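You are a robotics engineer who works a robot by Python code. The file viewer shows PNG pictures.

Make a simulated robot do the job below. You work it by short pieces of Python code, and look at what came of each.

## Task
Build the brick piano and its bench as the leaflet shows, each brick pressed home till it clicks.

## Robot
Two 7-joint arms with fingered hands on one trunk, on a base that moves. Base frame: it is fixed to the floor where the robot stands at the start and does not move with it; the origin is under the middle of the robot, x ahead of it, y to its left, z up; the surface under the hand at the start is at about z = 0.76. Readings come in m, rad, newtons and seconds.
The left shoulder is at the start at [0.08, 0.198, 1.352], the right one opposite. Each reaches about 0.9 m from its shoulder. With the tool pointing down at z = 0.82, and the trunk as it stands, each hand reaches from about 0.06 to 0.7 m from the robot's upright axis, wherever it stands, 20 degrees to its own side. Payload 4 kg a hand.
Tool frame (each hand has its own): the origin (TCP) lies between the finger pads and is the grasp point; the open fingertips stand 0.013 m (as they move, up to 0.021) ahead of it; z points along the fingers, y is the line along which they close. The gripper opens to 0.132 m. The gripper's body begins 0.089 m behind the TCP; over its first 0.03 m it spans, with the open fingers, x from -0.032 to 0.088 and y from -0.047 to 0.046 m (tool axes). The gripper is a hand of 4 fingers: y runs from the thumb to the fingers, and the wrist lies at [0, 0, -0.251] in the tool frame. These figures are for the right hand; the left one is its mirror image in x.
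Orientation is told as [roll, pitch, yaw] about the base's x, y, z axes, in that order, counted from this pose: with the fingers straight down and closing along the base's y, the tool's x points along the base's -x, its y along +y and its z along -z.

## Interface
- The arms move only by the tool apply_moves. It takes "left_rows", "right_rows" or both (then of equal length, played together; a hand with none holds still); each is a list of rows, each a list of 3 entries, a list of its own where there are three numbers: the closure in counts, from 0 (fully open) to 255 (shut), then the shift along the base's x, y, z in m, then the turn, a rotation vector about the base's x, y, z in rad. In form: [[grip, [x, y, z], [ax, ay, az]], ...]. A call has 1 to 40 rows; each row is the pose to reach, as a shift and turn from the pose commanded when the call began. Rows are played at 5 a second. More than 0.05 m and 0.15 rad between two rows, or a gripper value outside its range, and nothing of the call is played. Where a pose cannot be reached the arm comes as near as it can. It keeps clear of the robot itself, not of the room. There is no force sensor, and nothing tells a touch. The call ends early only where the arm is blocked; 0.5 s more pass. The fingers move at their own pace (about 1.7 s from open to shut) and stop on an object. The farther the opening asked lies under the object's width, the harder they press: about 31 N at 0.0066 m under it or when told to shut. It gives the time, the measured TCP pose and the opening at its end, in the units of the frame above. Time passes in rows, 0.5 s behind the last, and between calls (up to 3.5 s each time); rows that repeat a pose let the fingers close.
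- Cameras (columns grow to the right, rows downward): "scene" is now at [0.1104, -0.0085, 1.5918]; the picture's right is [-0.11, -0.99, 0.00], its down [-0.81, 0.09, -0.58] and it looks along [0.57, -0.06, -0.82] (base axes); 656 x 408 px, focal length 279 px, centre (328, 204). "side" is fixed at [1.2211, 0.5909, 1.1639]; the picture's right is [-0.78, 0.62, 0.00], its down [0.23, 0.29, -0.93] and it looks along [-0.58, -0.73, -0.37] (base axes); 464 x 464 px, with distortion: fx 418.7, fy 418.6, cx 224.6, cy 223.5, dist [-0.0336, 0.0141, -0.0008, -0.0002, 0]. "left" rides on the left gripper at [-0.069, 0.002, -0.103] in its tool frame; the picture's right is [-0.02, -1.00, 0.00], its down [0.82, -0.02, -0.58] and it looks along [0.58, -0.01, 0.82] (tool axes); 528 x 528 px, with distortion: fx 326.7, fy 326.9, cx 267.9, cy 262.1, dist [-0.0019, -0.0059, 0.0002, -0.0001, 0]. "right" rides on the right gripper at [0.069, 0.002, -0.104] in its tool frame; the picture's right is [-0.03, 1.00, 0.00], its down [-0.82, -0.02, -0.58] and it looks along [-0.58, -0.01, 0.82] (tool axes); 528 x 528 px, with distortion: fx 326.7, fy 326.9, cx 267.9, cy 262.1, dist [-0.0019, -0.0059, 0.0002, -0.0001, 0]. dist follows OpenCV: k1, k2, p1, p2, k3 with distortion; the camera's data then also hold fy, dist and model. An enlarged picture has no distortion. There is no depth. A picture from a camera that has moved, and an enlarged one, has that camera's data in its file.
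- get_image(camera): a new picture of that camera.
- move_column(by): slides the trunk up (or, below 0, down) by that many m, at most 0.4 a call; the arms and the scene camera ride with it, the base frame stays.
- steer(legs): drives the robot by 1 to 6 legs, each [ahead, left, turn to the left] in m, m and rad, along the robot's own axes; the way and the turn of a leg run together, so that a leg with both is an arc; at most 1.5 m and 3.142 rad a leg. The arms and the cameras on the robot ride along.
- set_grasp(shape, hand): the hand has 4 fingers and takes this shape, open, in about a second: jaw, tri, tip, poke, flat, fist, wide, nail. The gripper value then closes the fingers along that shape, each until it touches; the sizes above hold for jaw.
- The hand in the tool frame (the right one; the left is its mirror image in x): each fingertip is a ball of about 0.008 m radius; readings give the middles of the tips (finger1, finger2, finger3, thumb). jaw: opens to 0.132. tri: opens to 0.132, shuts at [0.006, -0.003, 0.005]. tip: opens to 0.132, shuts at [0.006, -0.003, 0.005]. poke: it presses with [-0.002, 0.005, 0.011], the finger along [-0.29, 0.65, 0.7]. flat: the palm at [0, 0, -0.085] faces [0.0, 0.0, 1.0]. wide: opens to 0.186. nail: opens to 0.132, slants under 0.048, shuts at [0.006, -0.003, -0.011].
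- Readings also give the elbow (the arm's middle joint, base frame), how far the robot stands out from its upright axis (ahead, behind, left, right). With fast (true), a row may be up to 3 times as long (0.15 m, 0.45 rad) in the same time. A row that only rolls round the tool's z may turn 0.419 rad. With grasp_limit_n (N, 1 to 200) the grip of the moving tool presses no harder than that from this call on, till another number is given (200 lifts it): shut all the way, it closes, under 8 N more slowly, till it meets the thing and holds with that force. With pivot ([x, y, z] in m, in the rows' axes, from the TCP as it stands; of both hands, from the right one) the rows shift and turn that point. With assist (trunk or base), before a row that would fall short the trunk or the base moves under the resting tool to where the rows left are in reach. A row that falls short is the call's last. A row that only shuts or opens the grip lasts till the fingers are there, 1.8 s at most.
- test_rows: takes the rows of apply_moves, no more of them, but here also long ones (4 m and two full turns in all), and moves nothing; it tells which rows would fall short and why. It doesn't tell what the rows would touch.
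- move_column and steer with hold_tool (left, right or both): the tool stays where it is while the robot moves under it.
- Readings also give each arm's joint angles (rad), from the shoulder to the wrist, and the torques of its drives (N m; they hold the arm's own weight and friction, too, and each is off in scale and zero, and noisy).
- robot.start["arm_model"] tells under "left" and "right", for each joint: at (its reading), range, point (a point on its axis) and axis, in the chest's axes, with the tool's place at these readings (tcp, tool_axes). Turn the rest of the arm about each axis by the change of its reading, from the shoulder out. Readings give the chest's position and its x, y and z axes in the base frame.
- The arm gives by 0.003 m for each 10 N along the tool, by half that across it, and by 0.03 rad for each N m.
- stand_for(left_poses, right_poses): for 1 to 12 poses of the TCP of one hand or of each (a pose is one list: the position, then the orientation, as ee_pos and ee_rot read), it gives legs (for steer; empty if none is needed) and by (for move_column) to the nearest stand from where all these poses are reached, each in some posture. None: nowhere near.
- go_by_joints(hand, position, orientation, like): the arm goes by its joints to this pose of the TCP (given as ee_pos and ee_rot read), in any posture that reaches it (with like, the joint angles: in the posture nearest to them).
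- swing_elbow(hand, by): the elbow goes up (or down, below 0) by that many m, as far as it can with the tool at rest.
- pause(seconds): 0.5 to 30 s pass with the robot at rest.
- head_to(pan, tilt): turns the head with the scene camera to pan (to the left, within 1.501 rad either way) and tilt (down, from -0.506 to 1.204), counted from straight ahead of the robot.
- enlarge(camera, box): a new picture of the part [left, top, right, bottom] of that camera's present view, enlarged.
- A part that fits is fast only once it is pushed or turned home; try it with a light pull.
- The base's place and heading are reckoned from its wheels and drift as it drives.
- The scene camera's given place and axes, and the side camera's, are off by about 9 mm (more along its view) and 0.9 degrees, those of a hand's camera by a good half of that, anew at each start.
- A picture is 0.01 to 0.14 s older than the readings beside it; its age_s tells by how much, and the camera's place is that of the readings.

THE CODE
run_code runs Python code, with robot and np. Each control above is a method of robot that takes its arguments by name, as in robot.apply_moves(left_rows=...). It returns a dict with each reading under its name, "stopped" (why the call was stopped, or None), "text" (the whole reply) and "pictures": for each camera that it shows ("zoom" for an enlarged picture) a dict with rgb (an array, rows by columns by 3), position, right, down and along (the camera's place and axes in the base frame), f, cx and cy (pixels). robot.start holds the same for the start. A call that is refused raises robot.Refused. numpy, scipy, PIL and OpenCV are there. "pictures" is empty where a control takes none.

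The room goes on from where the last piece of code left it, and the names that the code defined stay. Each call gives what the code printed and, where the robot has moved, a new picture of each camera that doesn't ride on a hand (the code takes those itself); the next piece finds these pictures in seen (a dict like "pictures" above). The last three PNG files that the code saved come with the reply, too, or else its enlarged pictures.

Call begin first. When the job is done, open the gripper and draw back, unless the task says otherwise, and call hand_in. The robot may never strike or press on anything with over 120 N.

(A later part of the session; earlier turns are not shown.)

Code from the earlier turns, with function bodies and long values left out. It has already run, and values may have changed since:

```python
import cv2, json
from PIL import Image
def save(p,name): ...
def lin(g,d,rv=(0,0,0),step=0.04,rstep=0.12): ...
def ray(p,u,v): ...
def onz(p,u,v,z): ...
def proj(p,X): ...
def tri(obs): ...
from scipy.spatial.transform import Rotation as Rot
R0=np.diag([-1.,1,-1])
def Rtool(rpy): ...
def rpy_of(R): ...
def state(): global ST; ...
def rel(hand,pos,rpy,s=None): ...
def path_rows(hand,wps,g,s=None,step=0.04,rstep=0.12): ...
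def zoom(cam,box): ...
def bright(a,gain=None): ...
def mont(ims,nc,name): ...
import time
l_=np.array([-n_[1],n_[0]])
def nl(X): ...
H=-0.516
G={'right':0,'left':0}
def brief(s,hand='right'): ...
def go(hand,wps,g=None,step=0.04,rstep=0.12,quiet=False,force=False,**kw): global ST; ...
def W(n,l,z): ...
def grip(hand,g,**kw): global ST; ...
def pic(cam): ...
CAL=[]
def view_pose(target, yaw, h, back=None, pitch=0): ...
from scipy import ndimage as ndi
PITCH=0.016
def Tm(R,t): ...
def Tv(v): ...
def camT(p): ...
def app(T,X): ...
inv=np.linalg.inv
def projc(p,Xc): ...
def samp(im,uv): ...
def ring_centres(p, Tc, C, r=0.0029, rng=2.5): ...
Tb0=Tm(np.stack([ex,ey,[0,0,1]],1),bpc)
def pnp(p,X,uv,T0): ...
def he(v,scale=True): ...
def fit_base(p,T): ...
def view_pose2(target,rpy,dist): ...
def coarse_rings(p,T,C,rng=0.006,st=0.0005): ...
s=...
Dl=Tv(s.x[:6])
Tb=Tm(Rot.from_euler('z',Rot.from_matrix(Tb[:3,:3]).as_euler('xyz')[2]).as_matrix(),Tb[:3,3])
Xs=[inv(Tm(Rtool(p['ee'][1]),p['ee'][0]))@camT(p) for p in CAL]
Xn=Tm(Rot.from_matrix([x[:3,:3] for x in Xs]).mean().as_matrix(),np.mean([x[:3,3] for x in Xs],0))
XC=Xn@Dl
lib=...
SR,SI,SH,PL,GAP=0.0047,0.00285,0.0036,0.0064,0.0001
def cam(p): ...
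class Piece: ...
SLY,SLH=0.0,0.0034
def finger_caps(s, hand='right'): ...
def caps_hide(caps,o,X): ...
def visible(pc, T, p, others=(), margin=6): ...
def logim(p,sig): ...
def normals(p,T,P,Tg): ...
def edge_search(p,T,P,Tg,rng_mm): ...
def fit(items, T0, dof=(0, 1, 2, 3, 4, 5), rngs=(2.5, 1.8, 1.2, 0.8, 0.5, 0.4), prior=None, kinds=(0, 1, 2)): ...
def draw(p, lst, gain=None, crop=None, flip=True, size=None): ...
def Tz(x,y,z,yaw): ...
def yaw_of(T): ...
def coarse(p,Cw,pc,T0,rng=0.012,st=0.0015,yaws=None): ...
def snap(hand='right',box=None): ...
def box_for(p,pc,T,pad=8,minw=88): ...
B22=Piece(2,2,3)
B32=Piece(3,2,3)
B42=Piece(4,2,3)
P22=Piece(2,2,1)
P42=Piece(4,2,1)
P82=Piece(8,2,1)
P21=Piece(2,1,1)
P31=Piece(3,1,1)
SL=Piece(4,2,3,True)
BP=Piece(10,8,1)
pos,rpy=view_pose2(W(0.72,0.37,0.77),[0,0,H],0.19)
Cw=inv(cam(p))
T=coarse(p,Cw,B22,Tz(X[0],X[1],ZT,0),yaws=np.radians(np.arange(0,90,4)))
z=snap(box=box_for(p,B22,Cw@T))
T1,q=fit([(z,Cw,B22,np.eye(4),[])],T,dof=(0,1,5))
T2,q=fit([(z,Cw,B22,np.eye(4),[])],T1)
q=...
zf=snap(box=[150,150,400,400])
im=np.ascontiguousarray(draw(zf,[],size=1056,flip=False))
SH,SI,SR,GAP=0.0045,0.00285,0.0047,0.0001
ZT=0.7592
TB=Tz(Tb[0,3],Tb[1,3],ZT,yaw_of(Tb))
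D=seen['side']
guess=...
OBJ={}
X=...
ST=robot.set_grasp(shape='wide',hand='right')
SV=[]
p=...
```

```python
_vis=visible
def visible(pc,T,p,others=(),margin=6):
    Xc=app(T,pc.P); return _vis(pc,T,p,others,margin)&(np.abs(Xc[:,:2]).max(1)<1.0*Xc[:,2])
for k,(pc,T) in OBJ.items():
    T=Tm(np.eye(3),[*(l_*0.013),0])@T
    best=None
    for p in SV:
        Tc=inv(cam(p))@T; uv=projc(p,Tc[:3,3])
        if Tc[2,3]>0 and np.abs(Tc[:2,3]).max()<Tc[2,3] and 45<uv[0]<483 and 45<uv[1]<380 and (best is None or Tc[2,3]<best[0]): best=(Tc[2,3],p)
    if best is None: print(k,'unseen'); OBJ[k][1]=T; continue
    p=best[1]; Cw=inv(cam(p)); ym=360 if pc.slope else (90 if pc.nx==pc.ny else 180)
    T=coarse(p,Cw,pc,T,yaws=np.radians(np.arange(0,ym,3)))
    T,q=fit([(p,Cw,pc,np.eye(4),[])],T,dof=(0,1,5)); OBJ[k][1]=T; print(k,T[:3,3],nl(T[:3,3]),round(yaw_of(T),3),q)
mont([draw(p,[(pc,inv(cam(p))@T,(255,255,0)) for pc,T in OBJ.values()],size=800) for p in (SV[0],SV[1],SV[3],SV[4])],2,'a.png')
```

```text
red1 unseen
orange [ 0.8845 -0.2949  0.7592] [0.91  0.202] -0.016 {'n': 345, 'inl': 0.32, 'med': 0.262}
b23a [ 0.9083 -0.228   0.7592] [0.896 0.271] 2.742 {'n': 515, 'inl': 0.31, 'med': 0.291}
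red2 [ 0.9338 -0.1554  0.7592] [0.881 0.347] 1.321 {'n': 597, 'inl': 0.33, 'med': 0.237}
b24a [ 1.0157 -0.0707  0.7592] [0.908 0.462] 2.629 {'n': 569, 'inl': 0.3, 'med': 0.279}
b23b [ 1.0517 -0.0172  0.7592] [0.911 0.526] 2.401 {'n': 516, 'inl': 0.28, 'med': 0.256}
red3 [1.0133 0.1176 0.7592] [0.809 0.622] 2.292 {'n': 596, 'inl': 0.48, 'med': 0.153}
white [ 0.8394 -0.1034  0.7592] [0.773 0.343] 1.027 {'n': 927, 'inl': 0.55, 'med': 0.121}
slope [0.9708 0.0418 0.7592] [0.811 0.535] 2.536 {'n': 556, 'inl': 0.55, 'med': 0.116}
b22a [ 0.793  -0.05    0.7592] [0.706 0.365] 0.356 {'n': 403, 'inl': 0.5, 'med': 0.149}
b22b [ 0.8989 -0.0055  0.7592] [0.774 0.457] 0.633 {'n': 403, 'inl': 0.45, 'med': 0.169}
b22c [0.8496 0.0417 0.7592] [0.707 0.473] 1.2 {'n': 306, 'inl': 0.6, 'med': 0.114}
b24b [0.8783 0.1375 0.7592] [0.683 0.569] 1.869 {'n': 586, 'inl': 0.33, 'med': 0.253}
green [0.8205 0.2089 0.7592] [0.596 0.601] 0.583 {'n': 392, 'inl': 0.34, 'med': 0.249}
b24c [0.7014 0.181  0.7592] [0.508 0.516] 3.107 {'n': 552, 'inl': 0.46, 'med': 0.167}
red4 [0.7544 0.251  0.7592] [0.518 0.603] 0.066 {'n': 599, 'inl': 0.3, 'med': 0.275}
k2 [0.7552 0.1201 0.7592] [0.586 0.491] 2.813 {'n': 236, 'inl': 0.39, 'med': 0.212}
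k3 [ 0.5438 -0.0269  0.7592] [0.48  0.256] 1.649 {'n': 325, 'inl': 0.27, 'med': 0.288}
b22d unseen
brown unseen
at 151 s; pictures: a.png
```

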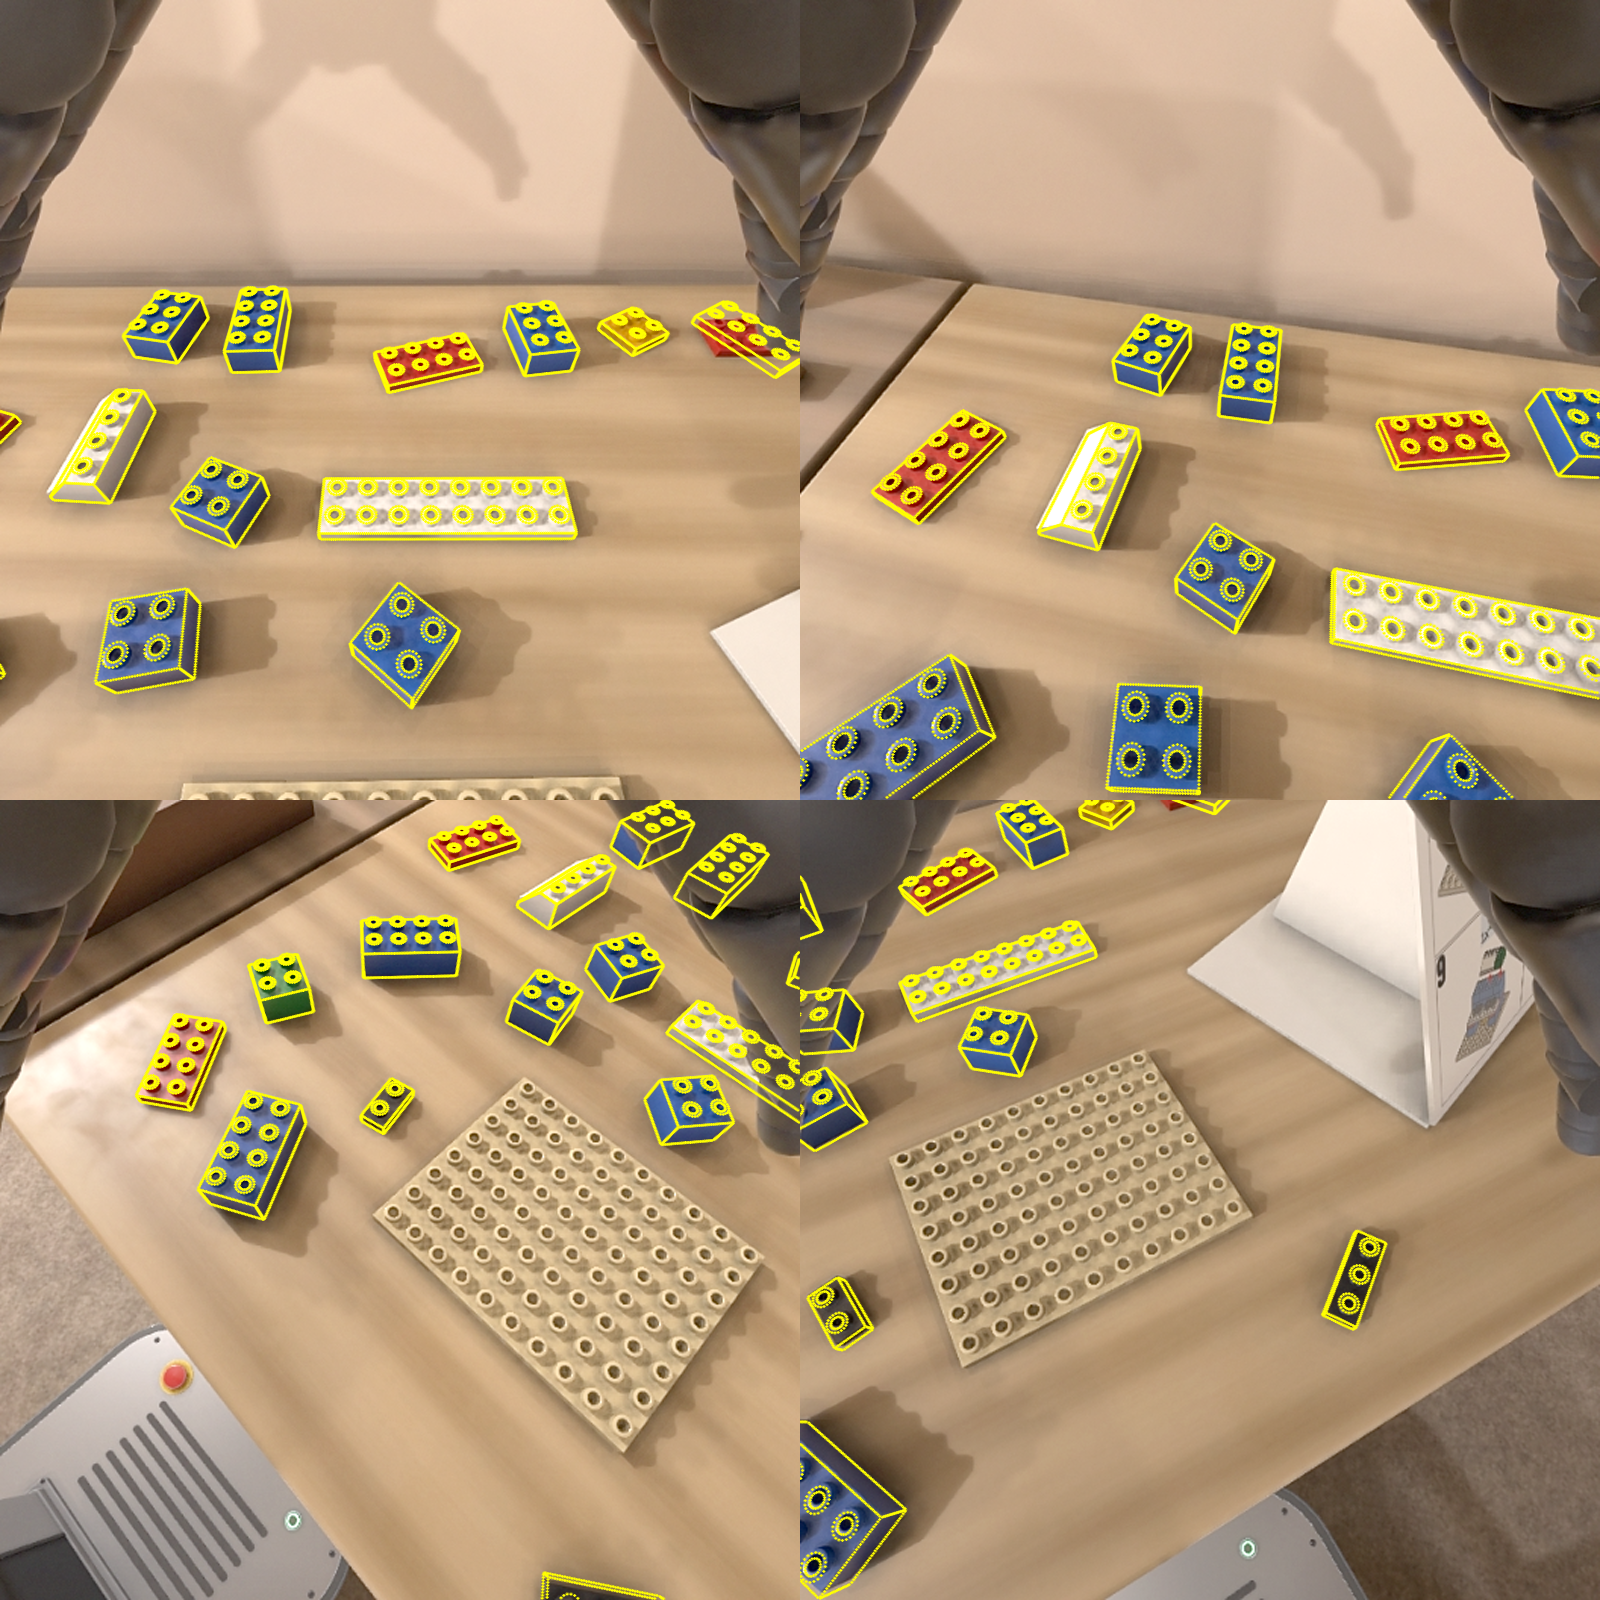

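```python
lib2='''
I4=np.eye(4)
def tool(p): return cam(p)@inv(XC)
def eeT(s=None):
    s=s or ST; return Tm(Rtool(s['right_ee_rot']),s['right_ee_pos'])
def TP(T): return (T[:3,3].copy(),rpy_of(T[:3,:3]))
def up(T,dz): return Tm(np.eye(3),[0,0,dz])@T
def gw(w): return int(round(255*(1-w/0.1325)))
def grasp_T(ox,oy,hz,psi): return Tz(ox,oy,hz,psi)@Tm(R0,[0,0,0])
def slot(pc,i0,j0,lev,rot=0):
    nx,ny=(pc.nx,pc.ny) if rot%2==0 else (pc.ny,pc.nx)
    return Tz((i0+nx/2-5)*PITCH,(j0+ny/2-4)*PITCH,PL*(1+lev),rot*np.pi/2)
BUILT={}
def sdist(pc,X):
    q=np.abs(X-[0,0,pc.h/2])-[pc.a,pc.b,pc.h/2]; d=np.linalg.norm(np.maximum(q,0),axis=1)+np.minimum(q.max(1),0)
    if pc.slope: d=np.maximum(d,(X@pc.planes[:,:3].T-pc.planes[:,3]).max(1))
    r=np.linalg.norm(X[:,None,:2]-pc.studs[None,:,:2],axis=2).min(1)-SR; z=np.abs(X[:,2]-pc.h-SH/2)-SH/2
    return np.minimum(d,np.hypot(np.maximum(r,0),np.maximum(z,0))+np.minimum(np.maximum(r,z),0))
def finger_balls(w,nail=False,w2=None):
    tips=[[x,sg*((w if (x>0 or w2 is None) else w2)/2+0.008),-0.011 if nail else 0.005] for x in(0.018,-0.018) for sg in(1,-1)]
    C=[];R=[]
    for k,(a,b,r) in enumerate(finger_caps({'right_fingertips':tips})):
        r0,r1=[(0.008,0.0088),(0.009,0.0095),(0.0095,0.0095)][k%3]
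        for t in np.linspace(0,1,8): C.append(a+(b-a)*t);R.append(r0+(r1-r0)*t)
    return np.array(C),np.array(R)
def world():
    w={k:(pc,T) for k,(pc,T) in OBJ.items()}; w['base']=(BP,TB)
    w.update({k:(pc,TB@T) for k,(pc,T) in BUILT.items()}); return w
def clearance(Tt,w,skip=(),nail=False,w2=None,n=3):
    C,R=finger_balls(w,nail,w2); C=app(Tt,C); out={'table':(C[:,2]-R-ZT).min()}
    for k,(pc,T) in world().items():
        if k not in skip: out[k]=(sdist(pc,app(inv(T),C))-R).min()
    return [(k,round(v*1000,1)) for k,v in sorted(out.items(),key=lambda a:a[1])[:n]]
def shift(d=(0,0,0),rv=(0,0,0),step=0.01,rstep=0.1,g=None,hold=1,**kw):
    global ST
    if g is not None: G['right']=g
    rows=lin(G['right'],d,rv,step,rstep); rows+=[rows[-1]]*hold
    ST=robot.apply_moves(right_rows=rows,**kw)
    if ST['stopped'] or 'out of reach' in ST['text'] or 'blocked' in ST['text']: brief(ST)
    return ST
def delta(Tc,Tt): return Tt[:3,3]-Tc[:3,3],Rot.from_matrix(Tt[:3,:3]@Tc[:3,:3].T).as_rotvec()
def eul(T): return np.degrees(Rot.from_matrix(T[:3,:3]).as_euler('xyz')).round(2)
def look_loose(name,do_coarse=True,yr=6,rng=0.004):
    pc,T=OBJ[name]; p=snap(); Cw=inv(cam(p))
    oth=[v for k,v in world().items() if k!=name and np.linalg.norm(v[1][:3,3]-T[:3,3])<0.12]
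    if do_coarse: T=coarse(p,Cw,pc,T,rng=rng,st=0.001,yaws=np.radians(np.arange(-yr,yr+.1,2)))
    z=snap(box=box_for(p,pc,Cw@T))
    T,q=fit([(z,Cw,pc,I4,oth)],T,dof=(0,1,2,5),prior=[0,0,10,0,0,0]); OBJ[name][1]=T
    print(name,T[:3,3],round(yaw_of(T),4),q); return p,z,T
def setopen(w):
    grip('right',gw(w)); state(); state()
def approach(name,Tg,w,heights=(0.035,0.012),do_coarse=True):
    for h in heights:
        if h==heights[0]: go('right',[TP(up(OBJ[name][1]@Tg,h))],quiet=True); state()
        else: shift(*delta(tool(p),up(T@Tg,h)))
        p,z,T=look_loose(name,do_coarse and h==heights[0])
    return p,z,T
'''
open('lib2.py','w').write(lib2); exec(lib2)
for psi in (0,-np.pi/2):
    Tg=grasp_T(0,0,0.019,psi); print(psi,clearance(OBJ['b22a'][1]@Tg,0.046,skip=['b22a']))
Tg=grasp_T(0,0,0.019,-np.pi/2)
ST=robot.set_grasp(shape='jaw',hand='right'); G['right']=0
go('right',[TP(up(OBJ['b22a'][1]@Tg,0.09))]); setopen(0.046)
p,z,T=approach('b22a',Tg,0.046)
shift(*delta(tool(p),T@Tg),step=0.005); p,z,T=look_loose('b22a',False)
print('err',delta(tool(p),T@Tg)); brief(ST)
mont([draw(p,[(B22,inv(cam(p))@T,(255,255,0))],size=700),draw(z,[(B22,inv(cam(p))@T,(255,255,0))],size=700)],2,'a.png')
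```

```text
0 [('base', np.float64(5.1)), ('table', np.float64(6.0)), ('white', np.float64(9.0))]
-1.5707963267948966 [('table', np.float64(6.0)), ('base', np.float64(6.9)), ('white', np.float64(11.3))]
right pos [0.7937, -0.0502, 0.868] rot [-0.005, 0.007, -1.219] w 0.1317 stopped None
b22a [ 0.7931 -0.0486  0.7591] 0.3581 {'n': 355, 'inl': 0.46, 'med': 0.163}
b22a [ 0.7923 -0.049   0.7589] 0.3581 {'n': 351, 'inl': 0.56, 'med': 0.139}
b22a [ 0.7933 -0.0494  0.7588] 0.3592 {'n': 345, 'inl': 0.78, 'med': 0.079}
err (array([ 0.0009, -0.001 , -0.    ]), array([ 0.0051,  0.0035, -0.0005]))
right pos [0.7931, -0.0492, 0.7786] rot [0.001, -0.004, -1.21] w 0.0454 stopped None
at 160 s; pictures: scene, side, a.png
```

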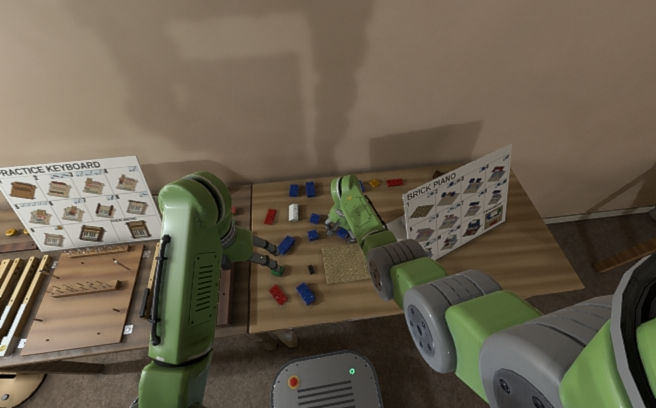

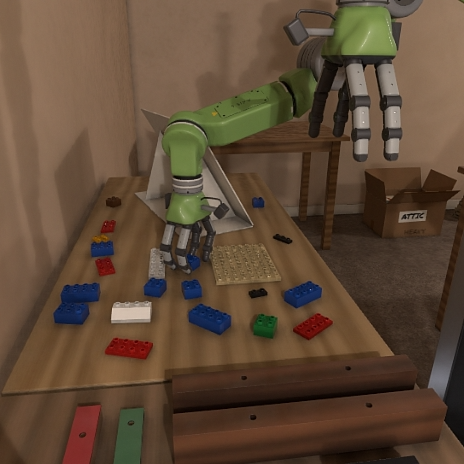

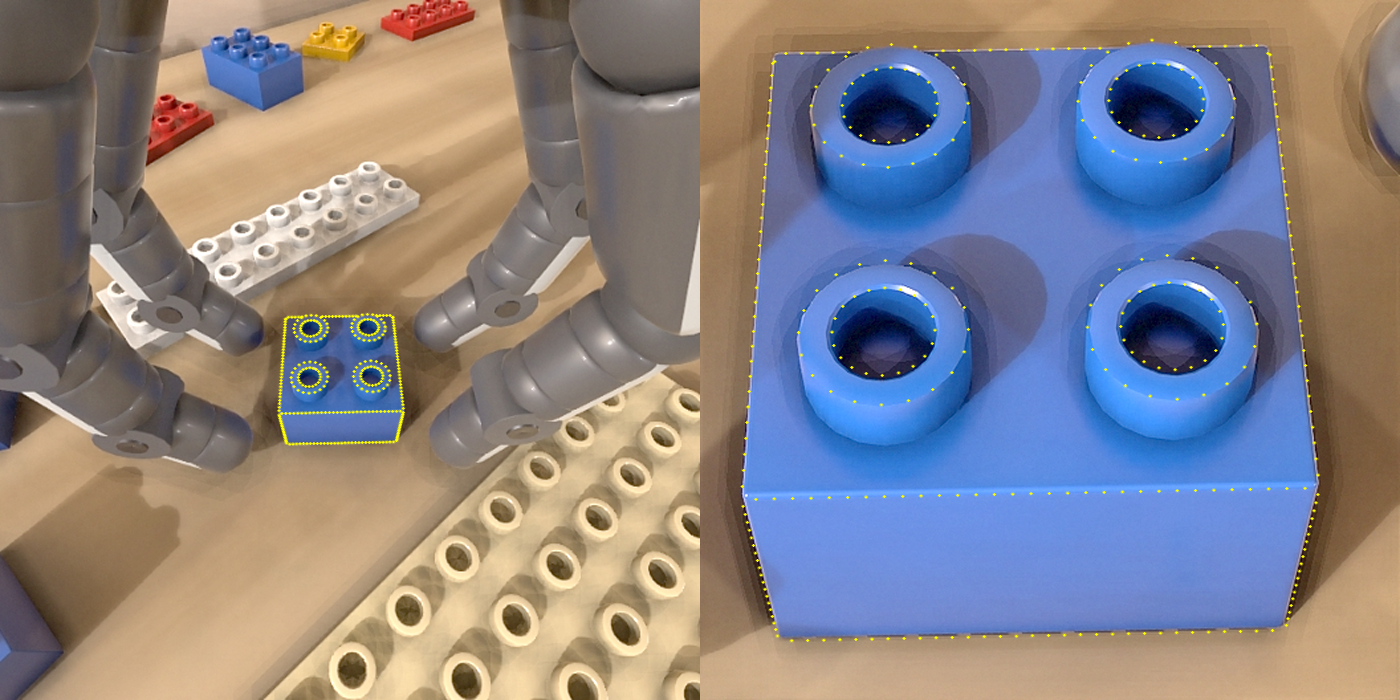

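```python
def rel6(name,Tc=None):
    pc,T=OBJ[name]; p=snap(); Cw=inv(cam(p)); z=snap(box=box_for(p,pc,Cw@T))
    T,q=fit([(z,Cw,pc,I4,[])],T,prior=[0,0,0,0.5,0.5,0]); return p,z,T,q
for k in range(6):
    p,z,T,q=rel6('b22a'); Tf=Tz(*T[:3,3],yaw_of(T)); d,rv=delta(tool(p),Tf@Tg)
    print(q,T[:3,3],eul(T),'err mm',(d*1000).round(2),'mrad',(rv*1000).round(1))
    if k<5: shift(d,rv)
Image.fromarray(draw(z,[(B22,inv(cam(p))@T,(255,255,0))],size=900)).save('a.png')
```

```text
{'n': 345, 'inl': 0.85, 'med': 0.07} [ 0.7935 -0.0497  0.7583] [-0.35 -0.14 20.65] err mm [ 1.13 -1.38 -0.53] mrad [5.1 3.5 0.7]
{'n': 347, 'inl': 0.83, 'med': 0.071} [ 0.7929 -0.051   0.7594] [-0.36 -0.06 20.63] err mm [-0.12  0.07 -0.52] mrad [-2.2  6.6  0.4]
{'n': 347, 'inl': 0.88, 'med': 0.059} [ 0.7926 -0.0514  0.7592] [-0.33 -0.05 20.5 ] err mm [-1.41  0.45 -0.25] mrad [-3.5 -6.2 -1. ]
{'n': 347, 'inl': 0.87, 'med': 0.067} [ 0.7936 -0.0502  0.759 ] [-0.36 -0.05 20.59] err mm [-0.02  0.32  0.6 ] mrad [ 3.4 -0.6 -0.1]
{'n': 346, 'inl': 0.85, 'med': 0.07} [ 0.7936 -0.0498  0.7595] [-0.4  -0.05 20.53] err mm [ 0.93 -0.7   0.7 ] mrad [ 4.  -1.4  0.4]
{'n': 347, 'inl': 0.88, 'med': 0.064} [ 0.7932 -0.051   0.7588] [-0.38 -0.   20.62] err mm [-0.75  0.19  0.19] mrad [-3.7  2.7  0.1]
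at 163 s; pictures: scene, side, a.png
```

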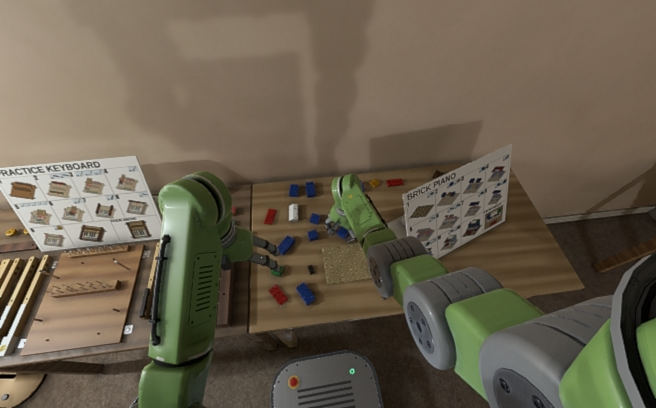

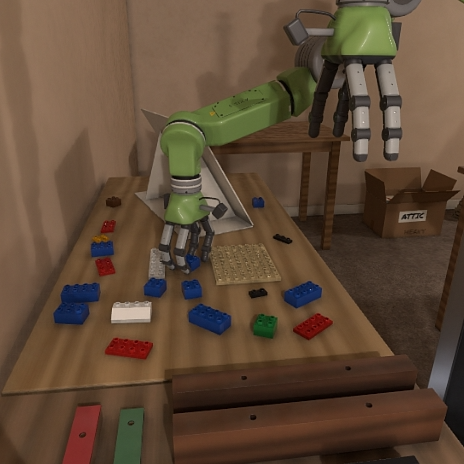

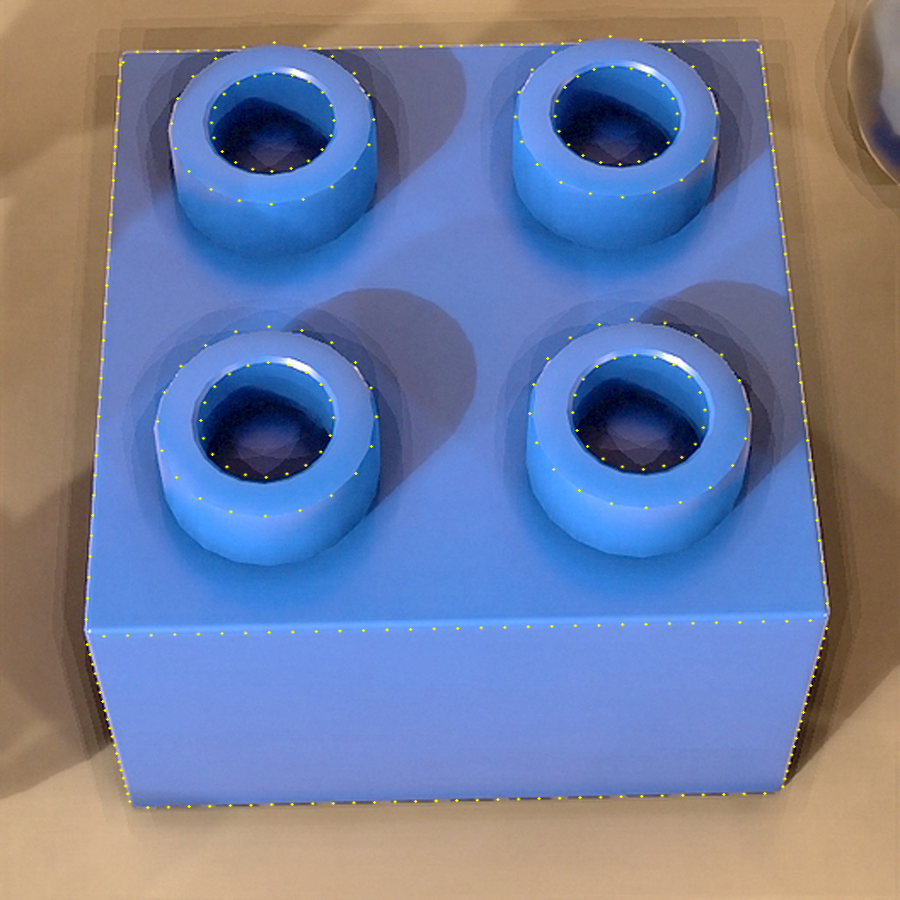

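```python
for k in range(7):
    p,z,T,q=rel6('b22a'); Tf=Tz(*T[:3,3],yaw_of(T)); d,rv=delta(tool(p),Tf@Tg)
    print('err mm',(d*1000).round(2),'mrad',(rv*1000).round(1),ST['right_joint angles'])
    if k<6: shift(d*0.8,hold=2)
print('zero moves')
for k in range(3):
    shift([0,0,0],hold=2)
    p,z,T,q=rel6('b22a'); Tf=Tz(*T[:3,3],yaw_of(T)); d,rv=delta(tool(p),Tf@Tg)
    print('err mm',(d*1000).round(2),'mrad',(rv*1000).round(1),ST['right_joint angles'])
```

```text
err mm [-0.76  0.18  0.18] mrad [-3.7  2.7 -0.2] [-0.122, 0.527, 0.0, 0.723, 2.719, 1.478, 1.958]
err mm [ 0.58  0.24 -1.03] mrad [-3.9  3.4  0.4] [-0.12, 0.515, 0.007, 0.737, 2.714, 1.492, 1.953]
err mm [ 0.31 -0.25  0.44] mrad [-6.   2.2 -0.6] [-0.122, 0.522, 0.002, 0.73, 2.717, 1.482, 1.957]
err mm [ 0.35 -0.23  0.41] mrad [-5.9  2.2 -0.2] [-0.12, 0.52, 0.002, 0.73, 2.717, 1.484, 1.957]
err mm [ 0.28 -0.52 -0.72] mrad [-4.4  3.8 -0.3] [-0.122, 0.517, 0.007, 0.735, 2.716, 1.489, 1.955]
err mm [-0.09  0.74 -0.79] mrad [-3.3  4.4 -0.4] [-0.12, 0.522, 0.003, 0.73, 2.716, 1.487, 1.955]
err mm [-0.47  0.63  0.01] mrad [-5.1  3.  -0.1] [-0.12, 0.525, 0.002, 0.724, 2.717, 1.48, 1.957]
zero moves
err mm [-0.23  0.52  0.14] mrad [-5.3  2.8 -0.1] [-0.12, 0.525, 0.002, 0.724, 2.717, 1.48, 1.957]
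err mm [-0.21  0.51  0.15] mrad [-5.3  2.8  0.1] [-0.12, 0.525, 0.002, 0.724, 2.717, 1.48, 1.957]
err mm [-0.23  0.51  0.11] mrad [-5.3  2.8  0.1] [-0.12, 0.525, 0.002, 0.724, 2.717, 1.48, 1.957]
at 170 s; pictures: scene, side, 334_zoom.png, 337_zoom.png, 340_zoom.png
```

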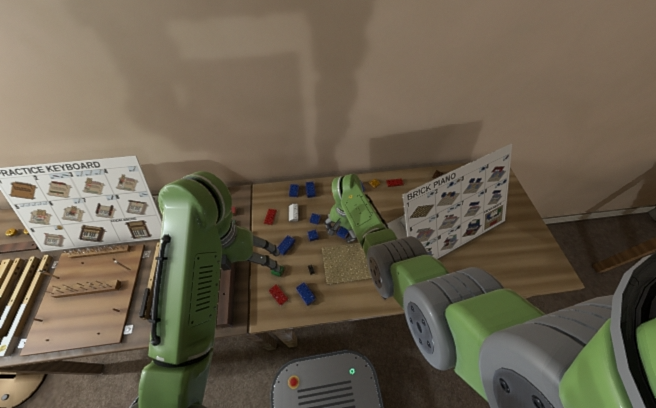

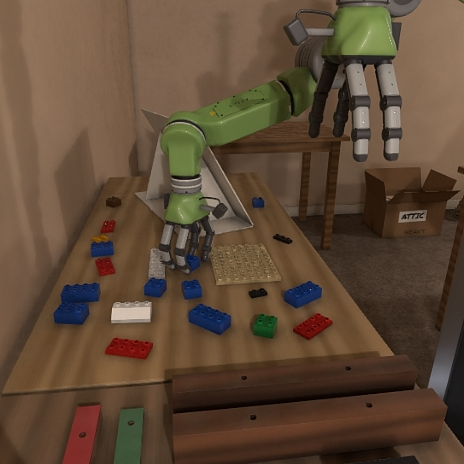

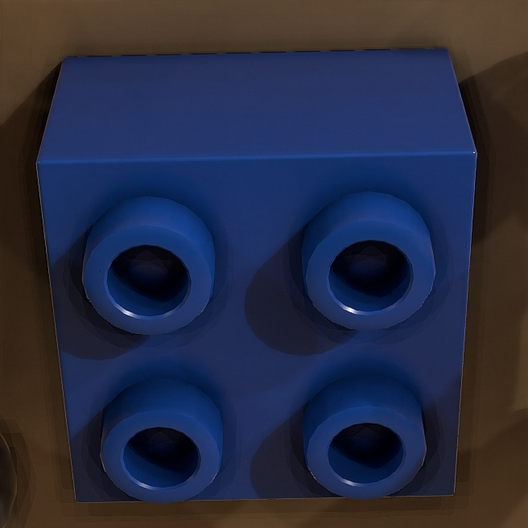

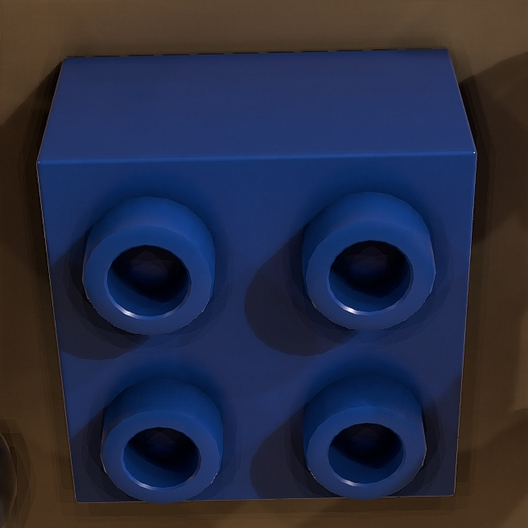

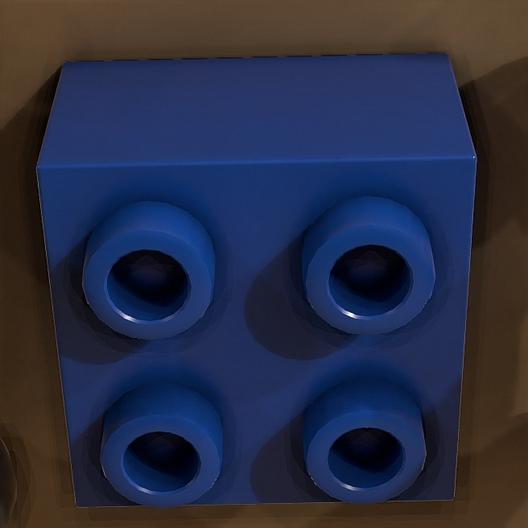

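```python
HELD={}
def held_fit(show=None,rngs=(3.0,2.2,1.5,1.0,0.6,0.4,0.4)):
    pc=HELD['pc']; p=snap(); Tc=inv(XC)@HELD['T']; z=snap(box=box_for(p,pc,Tc,pad=12))
    T,q=fit([(z,inv(XC),pc,I4,[])],HELD['T'],rngs=rngs,prior=[0,0,0,.05,.05,.05])
    HELD['T']=T; Tgr=inv(T)@Tm(R0,[0,0,0])
    print('held: tool in piece mm',(Tgr[:3,3]*1000).round(2),'deg',eul(Tgr),q,'w',ST['right_grip_width'])
    return p,z
def take(name,Tg): HELD.update(name=name,pc=OBJ[name][0],T=inv(Tg)); OBJ.pop(name)
grip('right',255,grasp_limit_n=15); state(); print(ST['right_grip_width'],ST['right_fingertips'])
take('b22a',Tg); p,z=held_fit(); a=draw(z,[(B22,inv(XC)@HELD['T'],(255,255,0))],size=700)
shift([0,0,0.03],step=0.008); print(ST['right_grip_width'],ST['right_fingertips'])
p,z=held_fit()
mont([a,draw(z,[(B22,inv(XC)@HELD['T'],(255,255,0))],size=700),draw(p,[],size=700)],3,'a.png')
```

```text
0.0147 [[0.0181, 0.0109, 0.003], [-0.0178, 0.0113, 0.004], [-0.018, -0.0106, 0.0039], [0.0191, -0.0098, 0.0028]]
held: tool in piece mm [-0.22 -1.24 18.81] deg [ -0.36   0.25 -90.9 ] {'n': 184, 'inl': 0.56, 'med': 0.111} w 0.0147
0.0148 [[0.0181, 0.0109, 0.003], [-0.0178, 0.0113, 0.004], [-0.018, -0.0106, 0.0039], [0.0191, -0.0098, 0.0028]]
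held: tool in piece mm [-0.06 -1.22 19.13] deg [ -0.1   -0.26 -89.41] {'n': 182, 'inl': 0.52, 'med': 0.111} w 0.0148
at 173 s; pictures: scene, side
```

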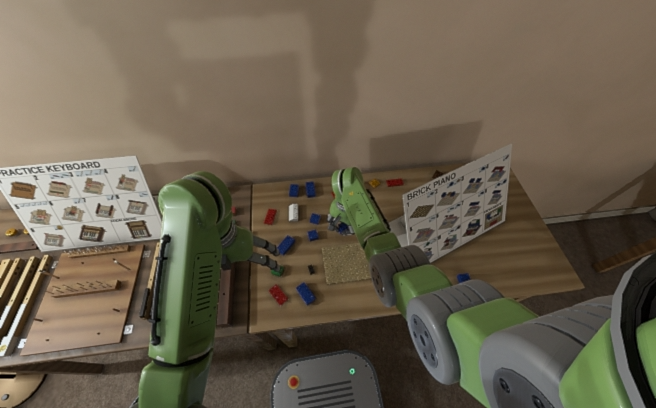

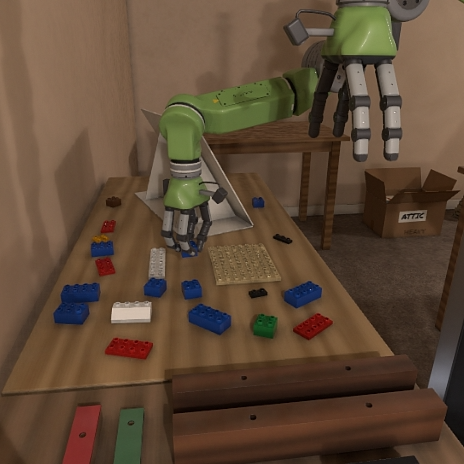

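View /workdir/runs/start0/a.png

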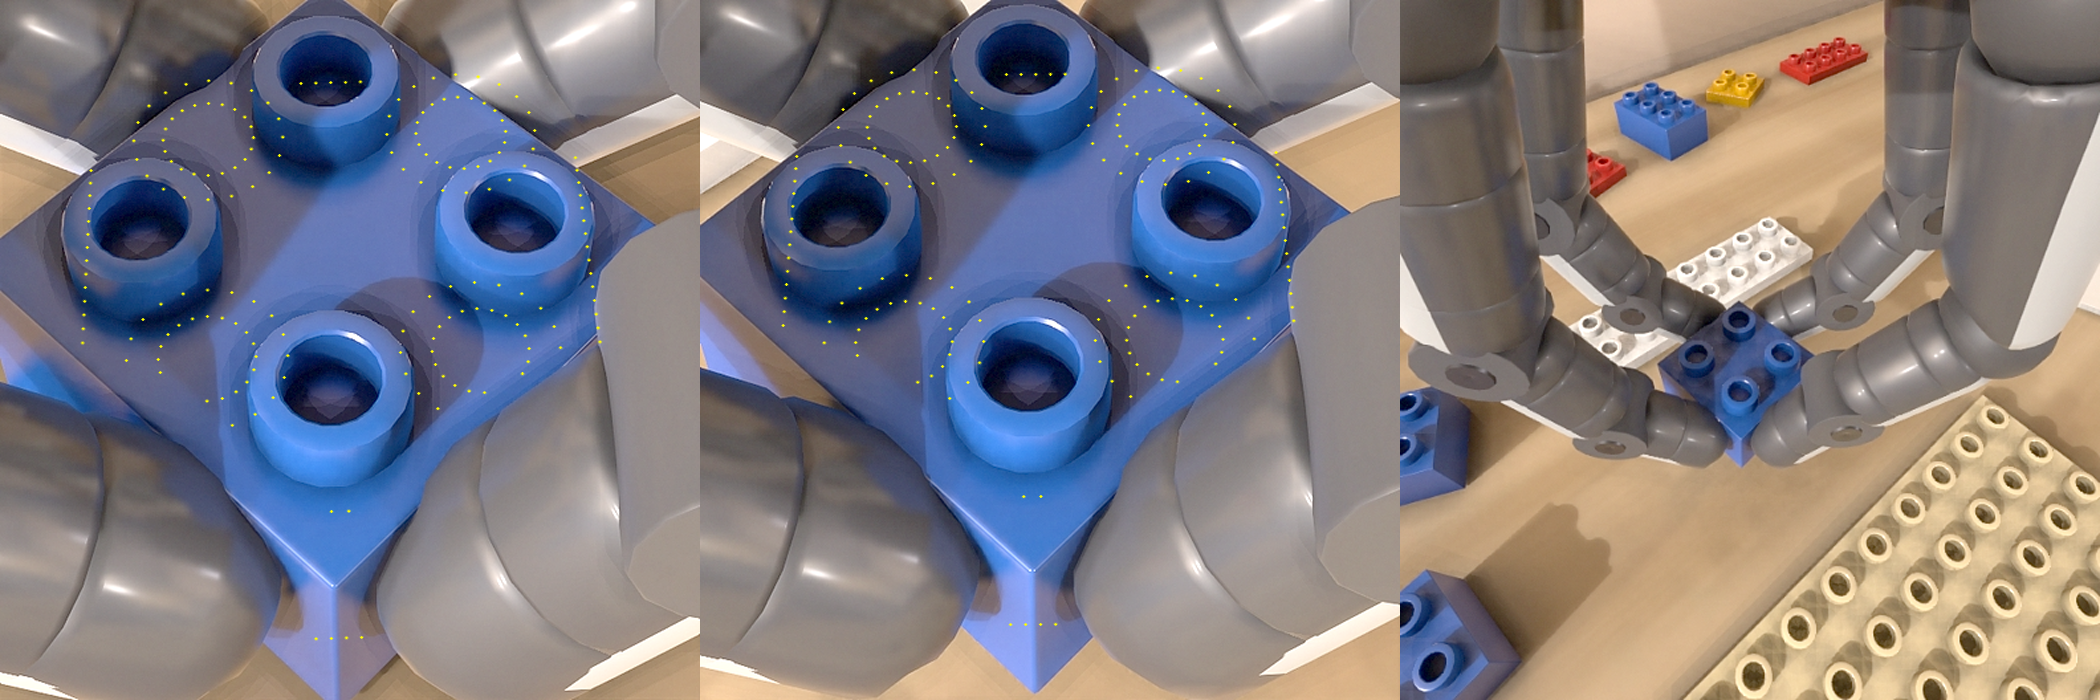

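```python
def held_coarse(yaws,rng=0.005):
    pc=HELD['pc']; p=snap(); Tw=tool(p); T=coarse(p,inv(cam(p)),pc,Tw@HELD['T'],rng=rng,st=0.001,yaws=np.radians(yaws)); HELD['T']=inv(Tw)@T
HELD['T']=inv(Tg); held_coarse(np.arange(36,56,2))
p,z=held_fit(); p,z=held_fit(); a=draw(z,[(B22,inv(XC)@HELD['T'],(255,255,0))],size=700)
def sym_slot(S,pc,want_yaw):
    c=[S@Tz(0,0,0,k*np.pi/2) for k in range(4) if (k==0 or (not pc.slope and (k==2 or pc.nx==pc.ny)))]
    ty=[rpy_of((TB@s_@inv(HELD['T']))[:3,:3])[2] for s_ in c]
    k=int(np.argmin([abs((t-want_yaw+np.pi)%(2*np.pi)-np.pi) for t in ty])); return c[k]
SLOT=sym_slot(slot(B22,1,3,0),B22,H-0.7)
Tt=TB@SLOT@inv(HELD['T']); print(TP(Tt),clearance(Tt,0.008))
shift([0,0,0.03],step=0.02)
go('right',[TP(up(Tt,0.05)),TP(up(Tt,0.02))],step=0.03); state()
p,z=held_fit()
mont([a,draw(p,[(B22,inv(XC)@HELD['T'],(255,255,0)),(BP,inv(cam(p))@TB,(0,255,0))],size=800)],2,'a.png')
```

```text
held: tool in piece mm [-0.74  0.31 17.53] deg [   0.29    0.42 -134.86] {'n': 249, 'inl': 0.8, 'med': 0.069} w 0.0148
held: tool in piece mm [-0.74  0.29 17.52] deg [   0.32    0.42 -134.84] {'n': 249, 'inl': 0.8, 'med': 0.066} w 0.0148
(array([0.7228, 0.049 , 0.7831]), array([ 0.0056,  0.0074, -1.3115])) [('base', np.float64(-0.2)), ('table', np.float64(10.7)), ('k2', np.float64(38.5))]
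right pos [0.7245, 0.0484, 0.8034] rot [0.003, 0.012, -1.313] w 0.0148 stopped None
held: tool in piece mm [-0.78  0.36 17.55] deg [   0.43    0.4  -134.91] {'n': 248, 'inl': 0.79, 'med': 0.067} w 0.0148
at 176 s; pictures: scene, side, a.png
```

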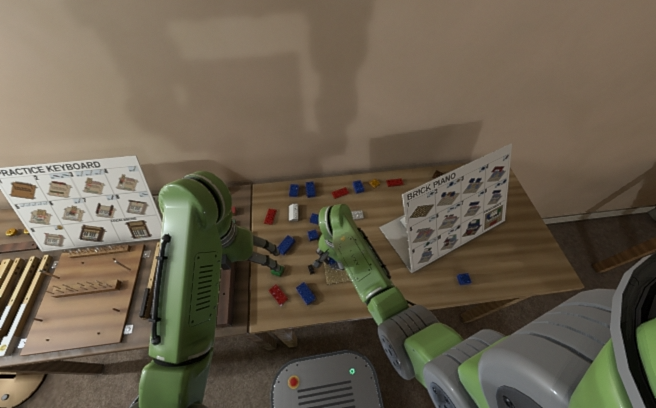

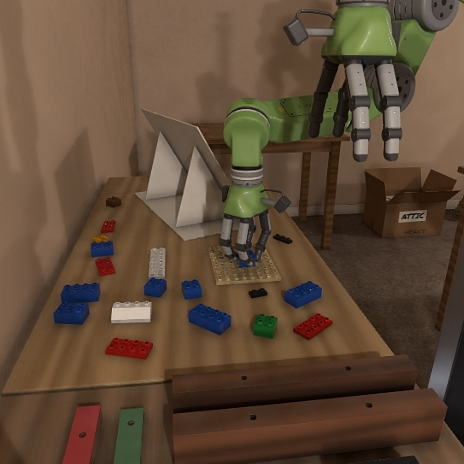

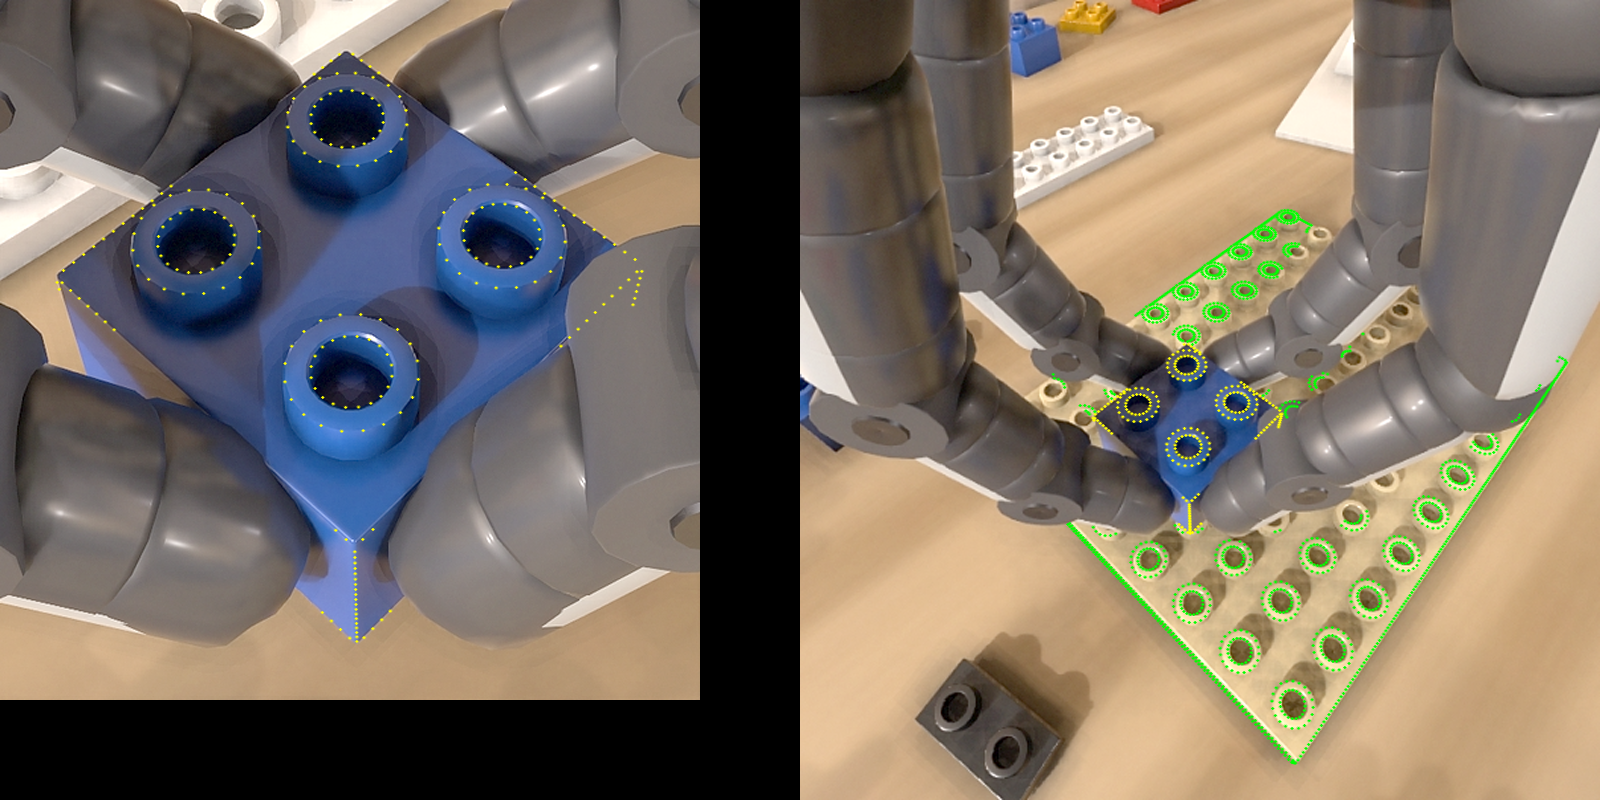

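```python
lib3='''
BOXES=[[132,0,396,264],[132,132,396,396],[132,264,396,528],[0,0,264,264],[264,0,528,264]]
def struct_fit(pics,rngs=(2.0,1.4,0.9,0.6,0.4),skip=(),extra=(),Tstart=None):
    global TB
    Cw=inv(cam(pics[0])); Tw=tool(pics[0]); T0=TB if Tstart is None else Tstart
    parts=[(BP,I4)]+[v for k,v in BUILT.items() if k not in skip]
    T=T0
    for rr in (rngs[:2],rngs[2:]):
        items=[]
        for p in pics:
            for n,(pc,Tp) in enumerate(parts):
                oth=[(q,T@Tq) for m,(q,Tq) in enumerate(parts) if m!=n and m!=0]+list(extra)
                if HELD: oth.append((HELD['pc'],Tw@HELD['T']))
                items.append((p,Cw,pc,Tp,oth))
        T,q=fit(items,T,rngs=rr,prior=[0,0,0,20,20,0])
    TB=Tz(T[0,3],T[1,3],ZT,yaw_of(T)); return T,q
def measure(verbose=True,refit=True):
    # held piece against its slot, both seen from one camera pose
    p=snap(); pc=HELD['pc']; z=snap(box=box_for(p,pc,inv(XC)@HELD['T'],pad=12)); Tw=tool(p)
    zs=[snap(box=b) for b in BOXES[:3]]
    T,qs=struct_fit(zs)
    oth=[(q,inv(Tw)@T@Tq) for q,Tq in BUILT.values()]
    HELD['T'],qh=fit([(z,inv(XC),pc,I4,oth)],HELD['T'],rngs=(1.5,1.0,0.6,0.4,0.4),prior=[0,0,0,.05,.05,.05])
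    Th=Tw@HELD['T']; Ts=T@SLOT; E=inv(Ts)@Th
    e=T[:3,:3].T@(Th[:3,3]-Ts[:3,3]); er=T[:3,:3].T@Rot.from_matrix(Th[:3,:3]@Ts[:3,:3].T).as_rotvec()
    if verbose: print('off i,j,z mm',(e*1000).round(2),'deg',np.degrees(er).round(2),'fit',qs['inl'],qh['inl'],'base',T[:3,3],round(yaw_of(T),4),'tcp-in-piece',(inv(HELD['T'])[:3,3]*1000).round(1))
    return dict(p=p,z=z,T=T,Th=Th,Ts=Ts,Tw=Tw,e=e,er=er,qs=qs,qh=qh)
def show(m,name='a.png'):
    Cw=inv(cam(m['p'])); L=[(BP,Cw@m['T'],(0,255,0))]+[(q,Cw@m['T']@Tq,(0,255,255)) for q,Tq in BUILT.values()]
    if HELD: L.append((HELD['pc'],Cw@m['Th'],(255,255,0)))
    mont([draw(m['p'],L,size=780),draw(m['z'],L,size=780)],2,name)
def servo(h,tol=0.0004,ytol=0.4,ttol=1.0,n=10,ztol=0.0012,m=None):
    for k in range(n):
        if m is None or k>0: m=measure()
        e=m['e']-[0,0,h]; er=m['er'].copy()
        if min(m['qs']['inl'],m['qh']['inl'])<0.4: print('poor fit'); return m
        okr=abs(np.degrees(er[2]))<ytol; okt=np.degrees(np.hypot(*er[:2]))<ttol
        if np.hypot(*e[:2])<tol and abs(e[2])<ztol and okr and okt: return m
        if okt: er[:2]=0
        if abs(np.degrees(er[2]))<ytol/2: er[2]=0
        R=m['T'][:3,:3]; g=np.where(np.abs(e)>0.0015,1.0,0.7)
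        if abs(e[2])<ztol/2: e[2]=0
        shift(-R@(e*g),-R@er,step=0.006,hold=2,pivot=(m['Th'][:3,3]-m['Tw'][:3,3]).tolist())
    return measure()
'''
open('lib3.py','w').write(lib3); exec(lib3)
t0=time.time(); m=servo(0.0065); print(time.time()-t0); show(m)
```

```text
off i,j,z mm [ 0.03  1.1  20.11] deg [-0.53  0.08 -0.01] fit 0.83 0.78 base [0.6985 0.0076 0.7585] -2.101 tcp-in-piece [-0.8  0.4 17.6]
off i,j,z mm [-0.08  0.2   5.89] deg [-0.57 -0.32  0.08] fit 0.82 0.8 base [0.6986 0.0066 0.7595] -2.0971 tcp-in-piece [-0.8  0.3 17.7]
14.284552335739136
at 177 s; pictures: scene, side, a.png
```

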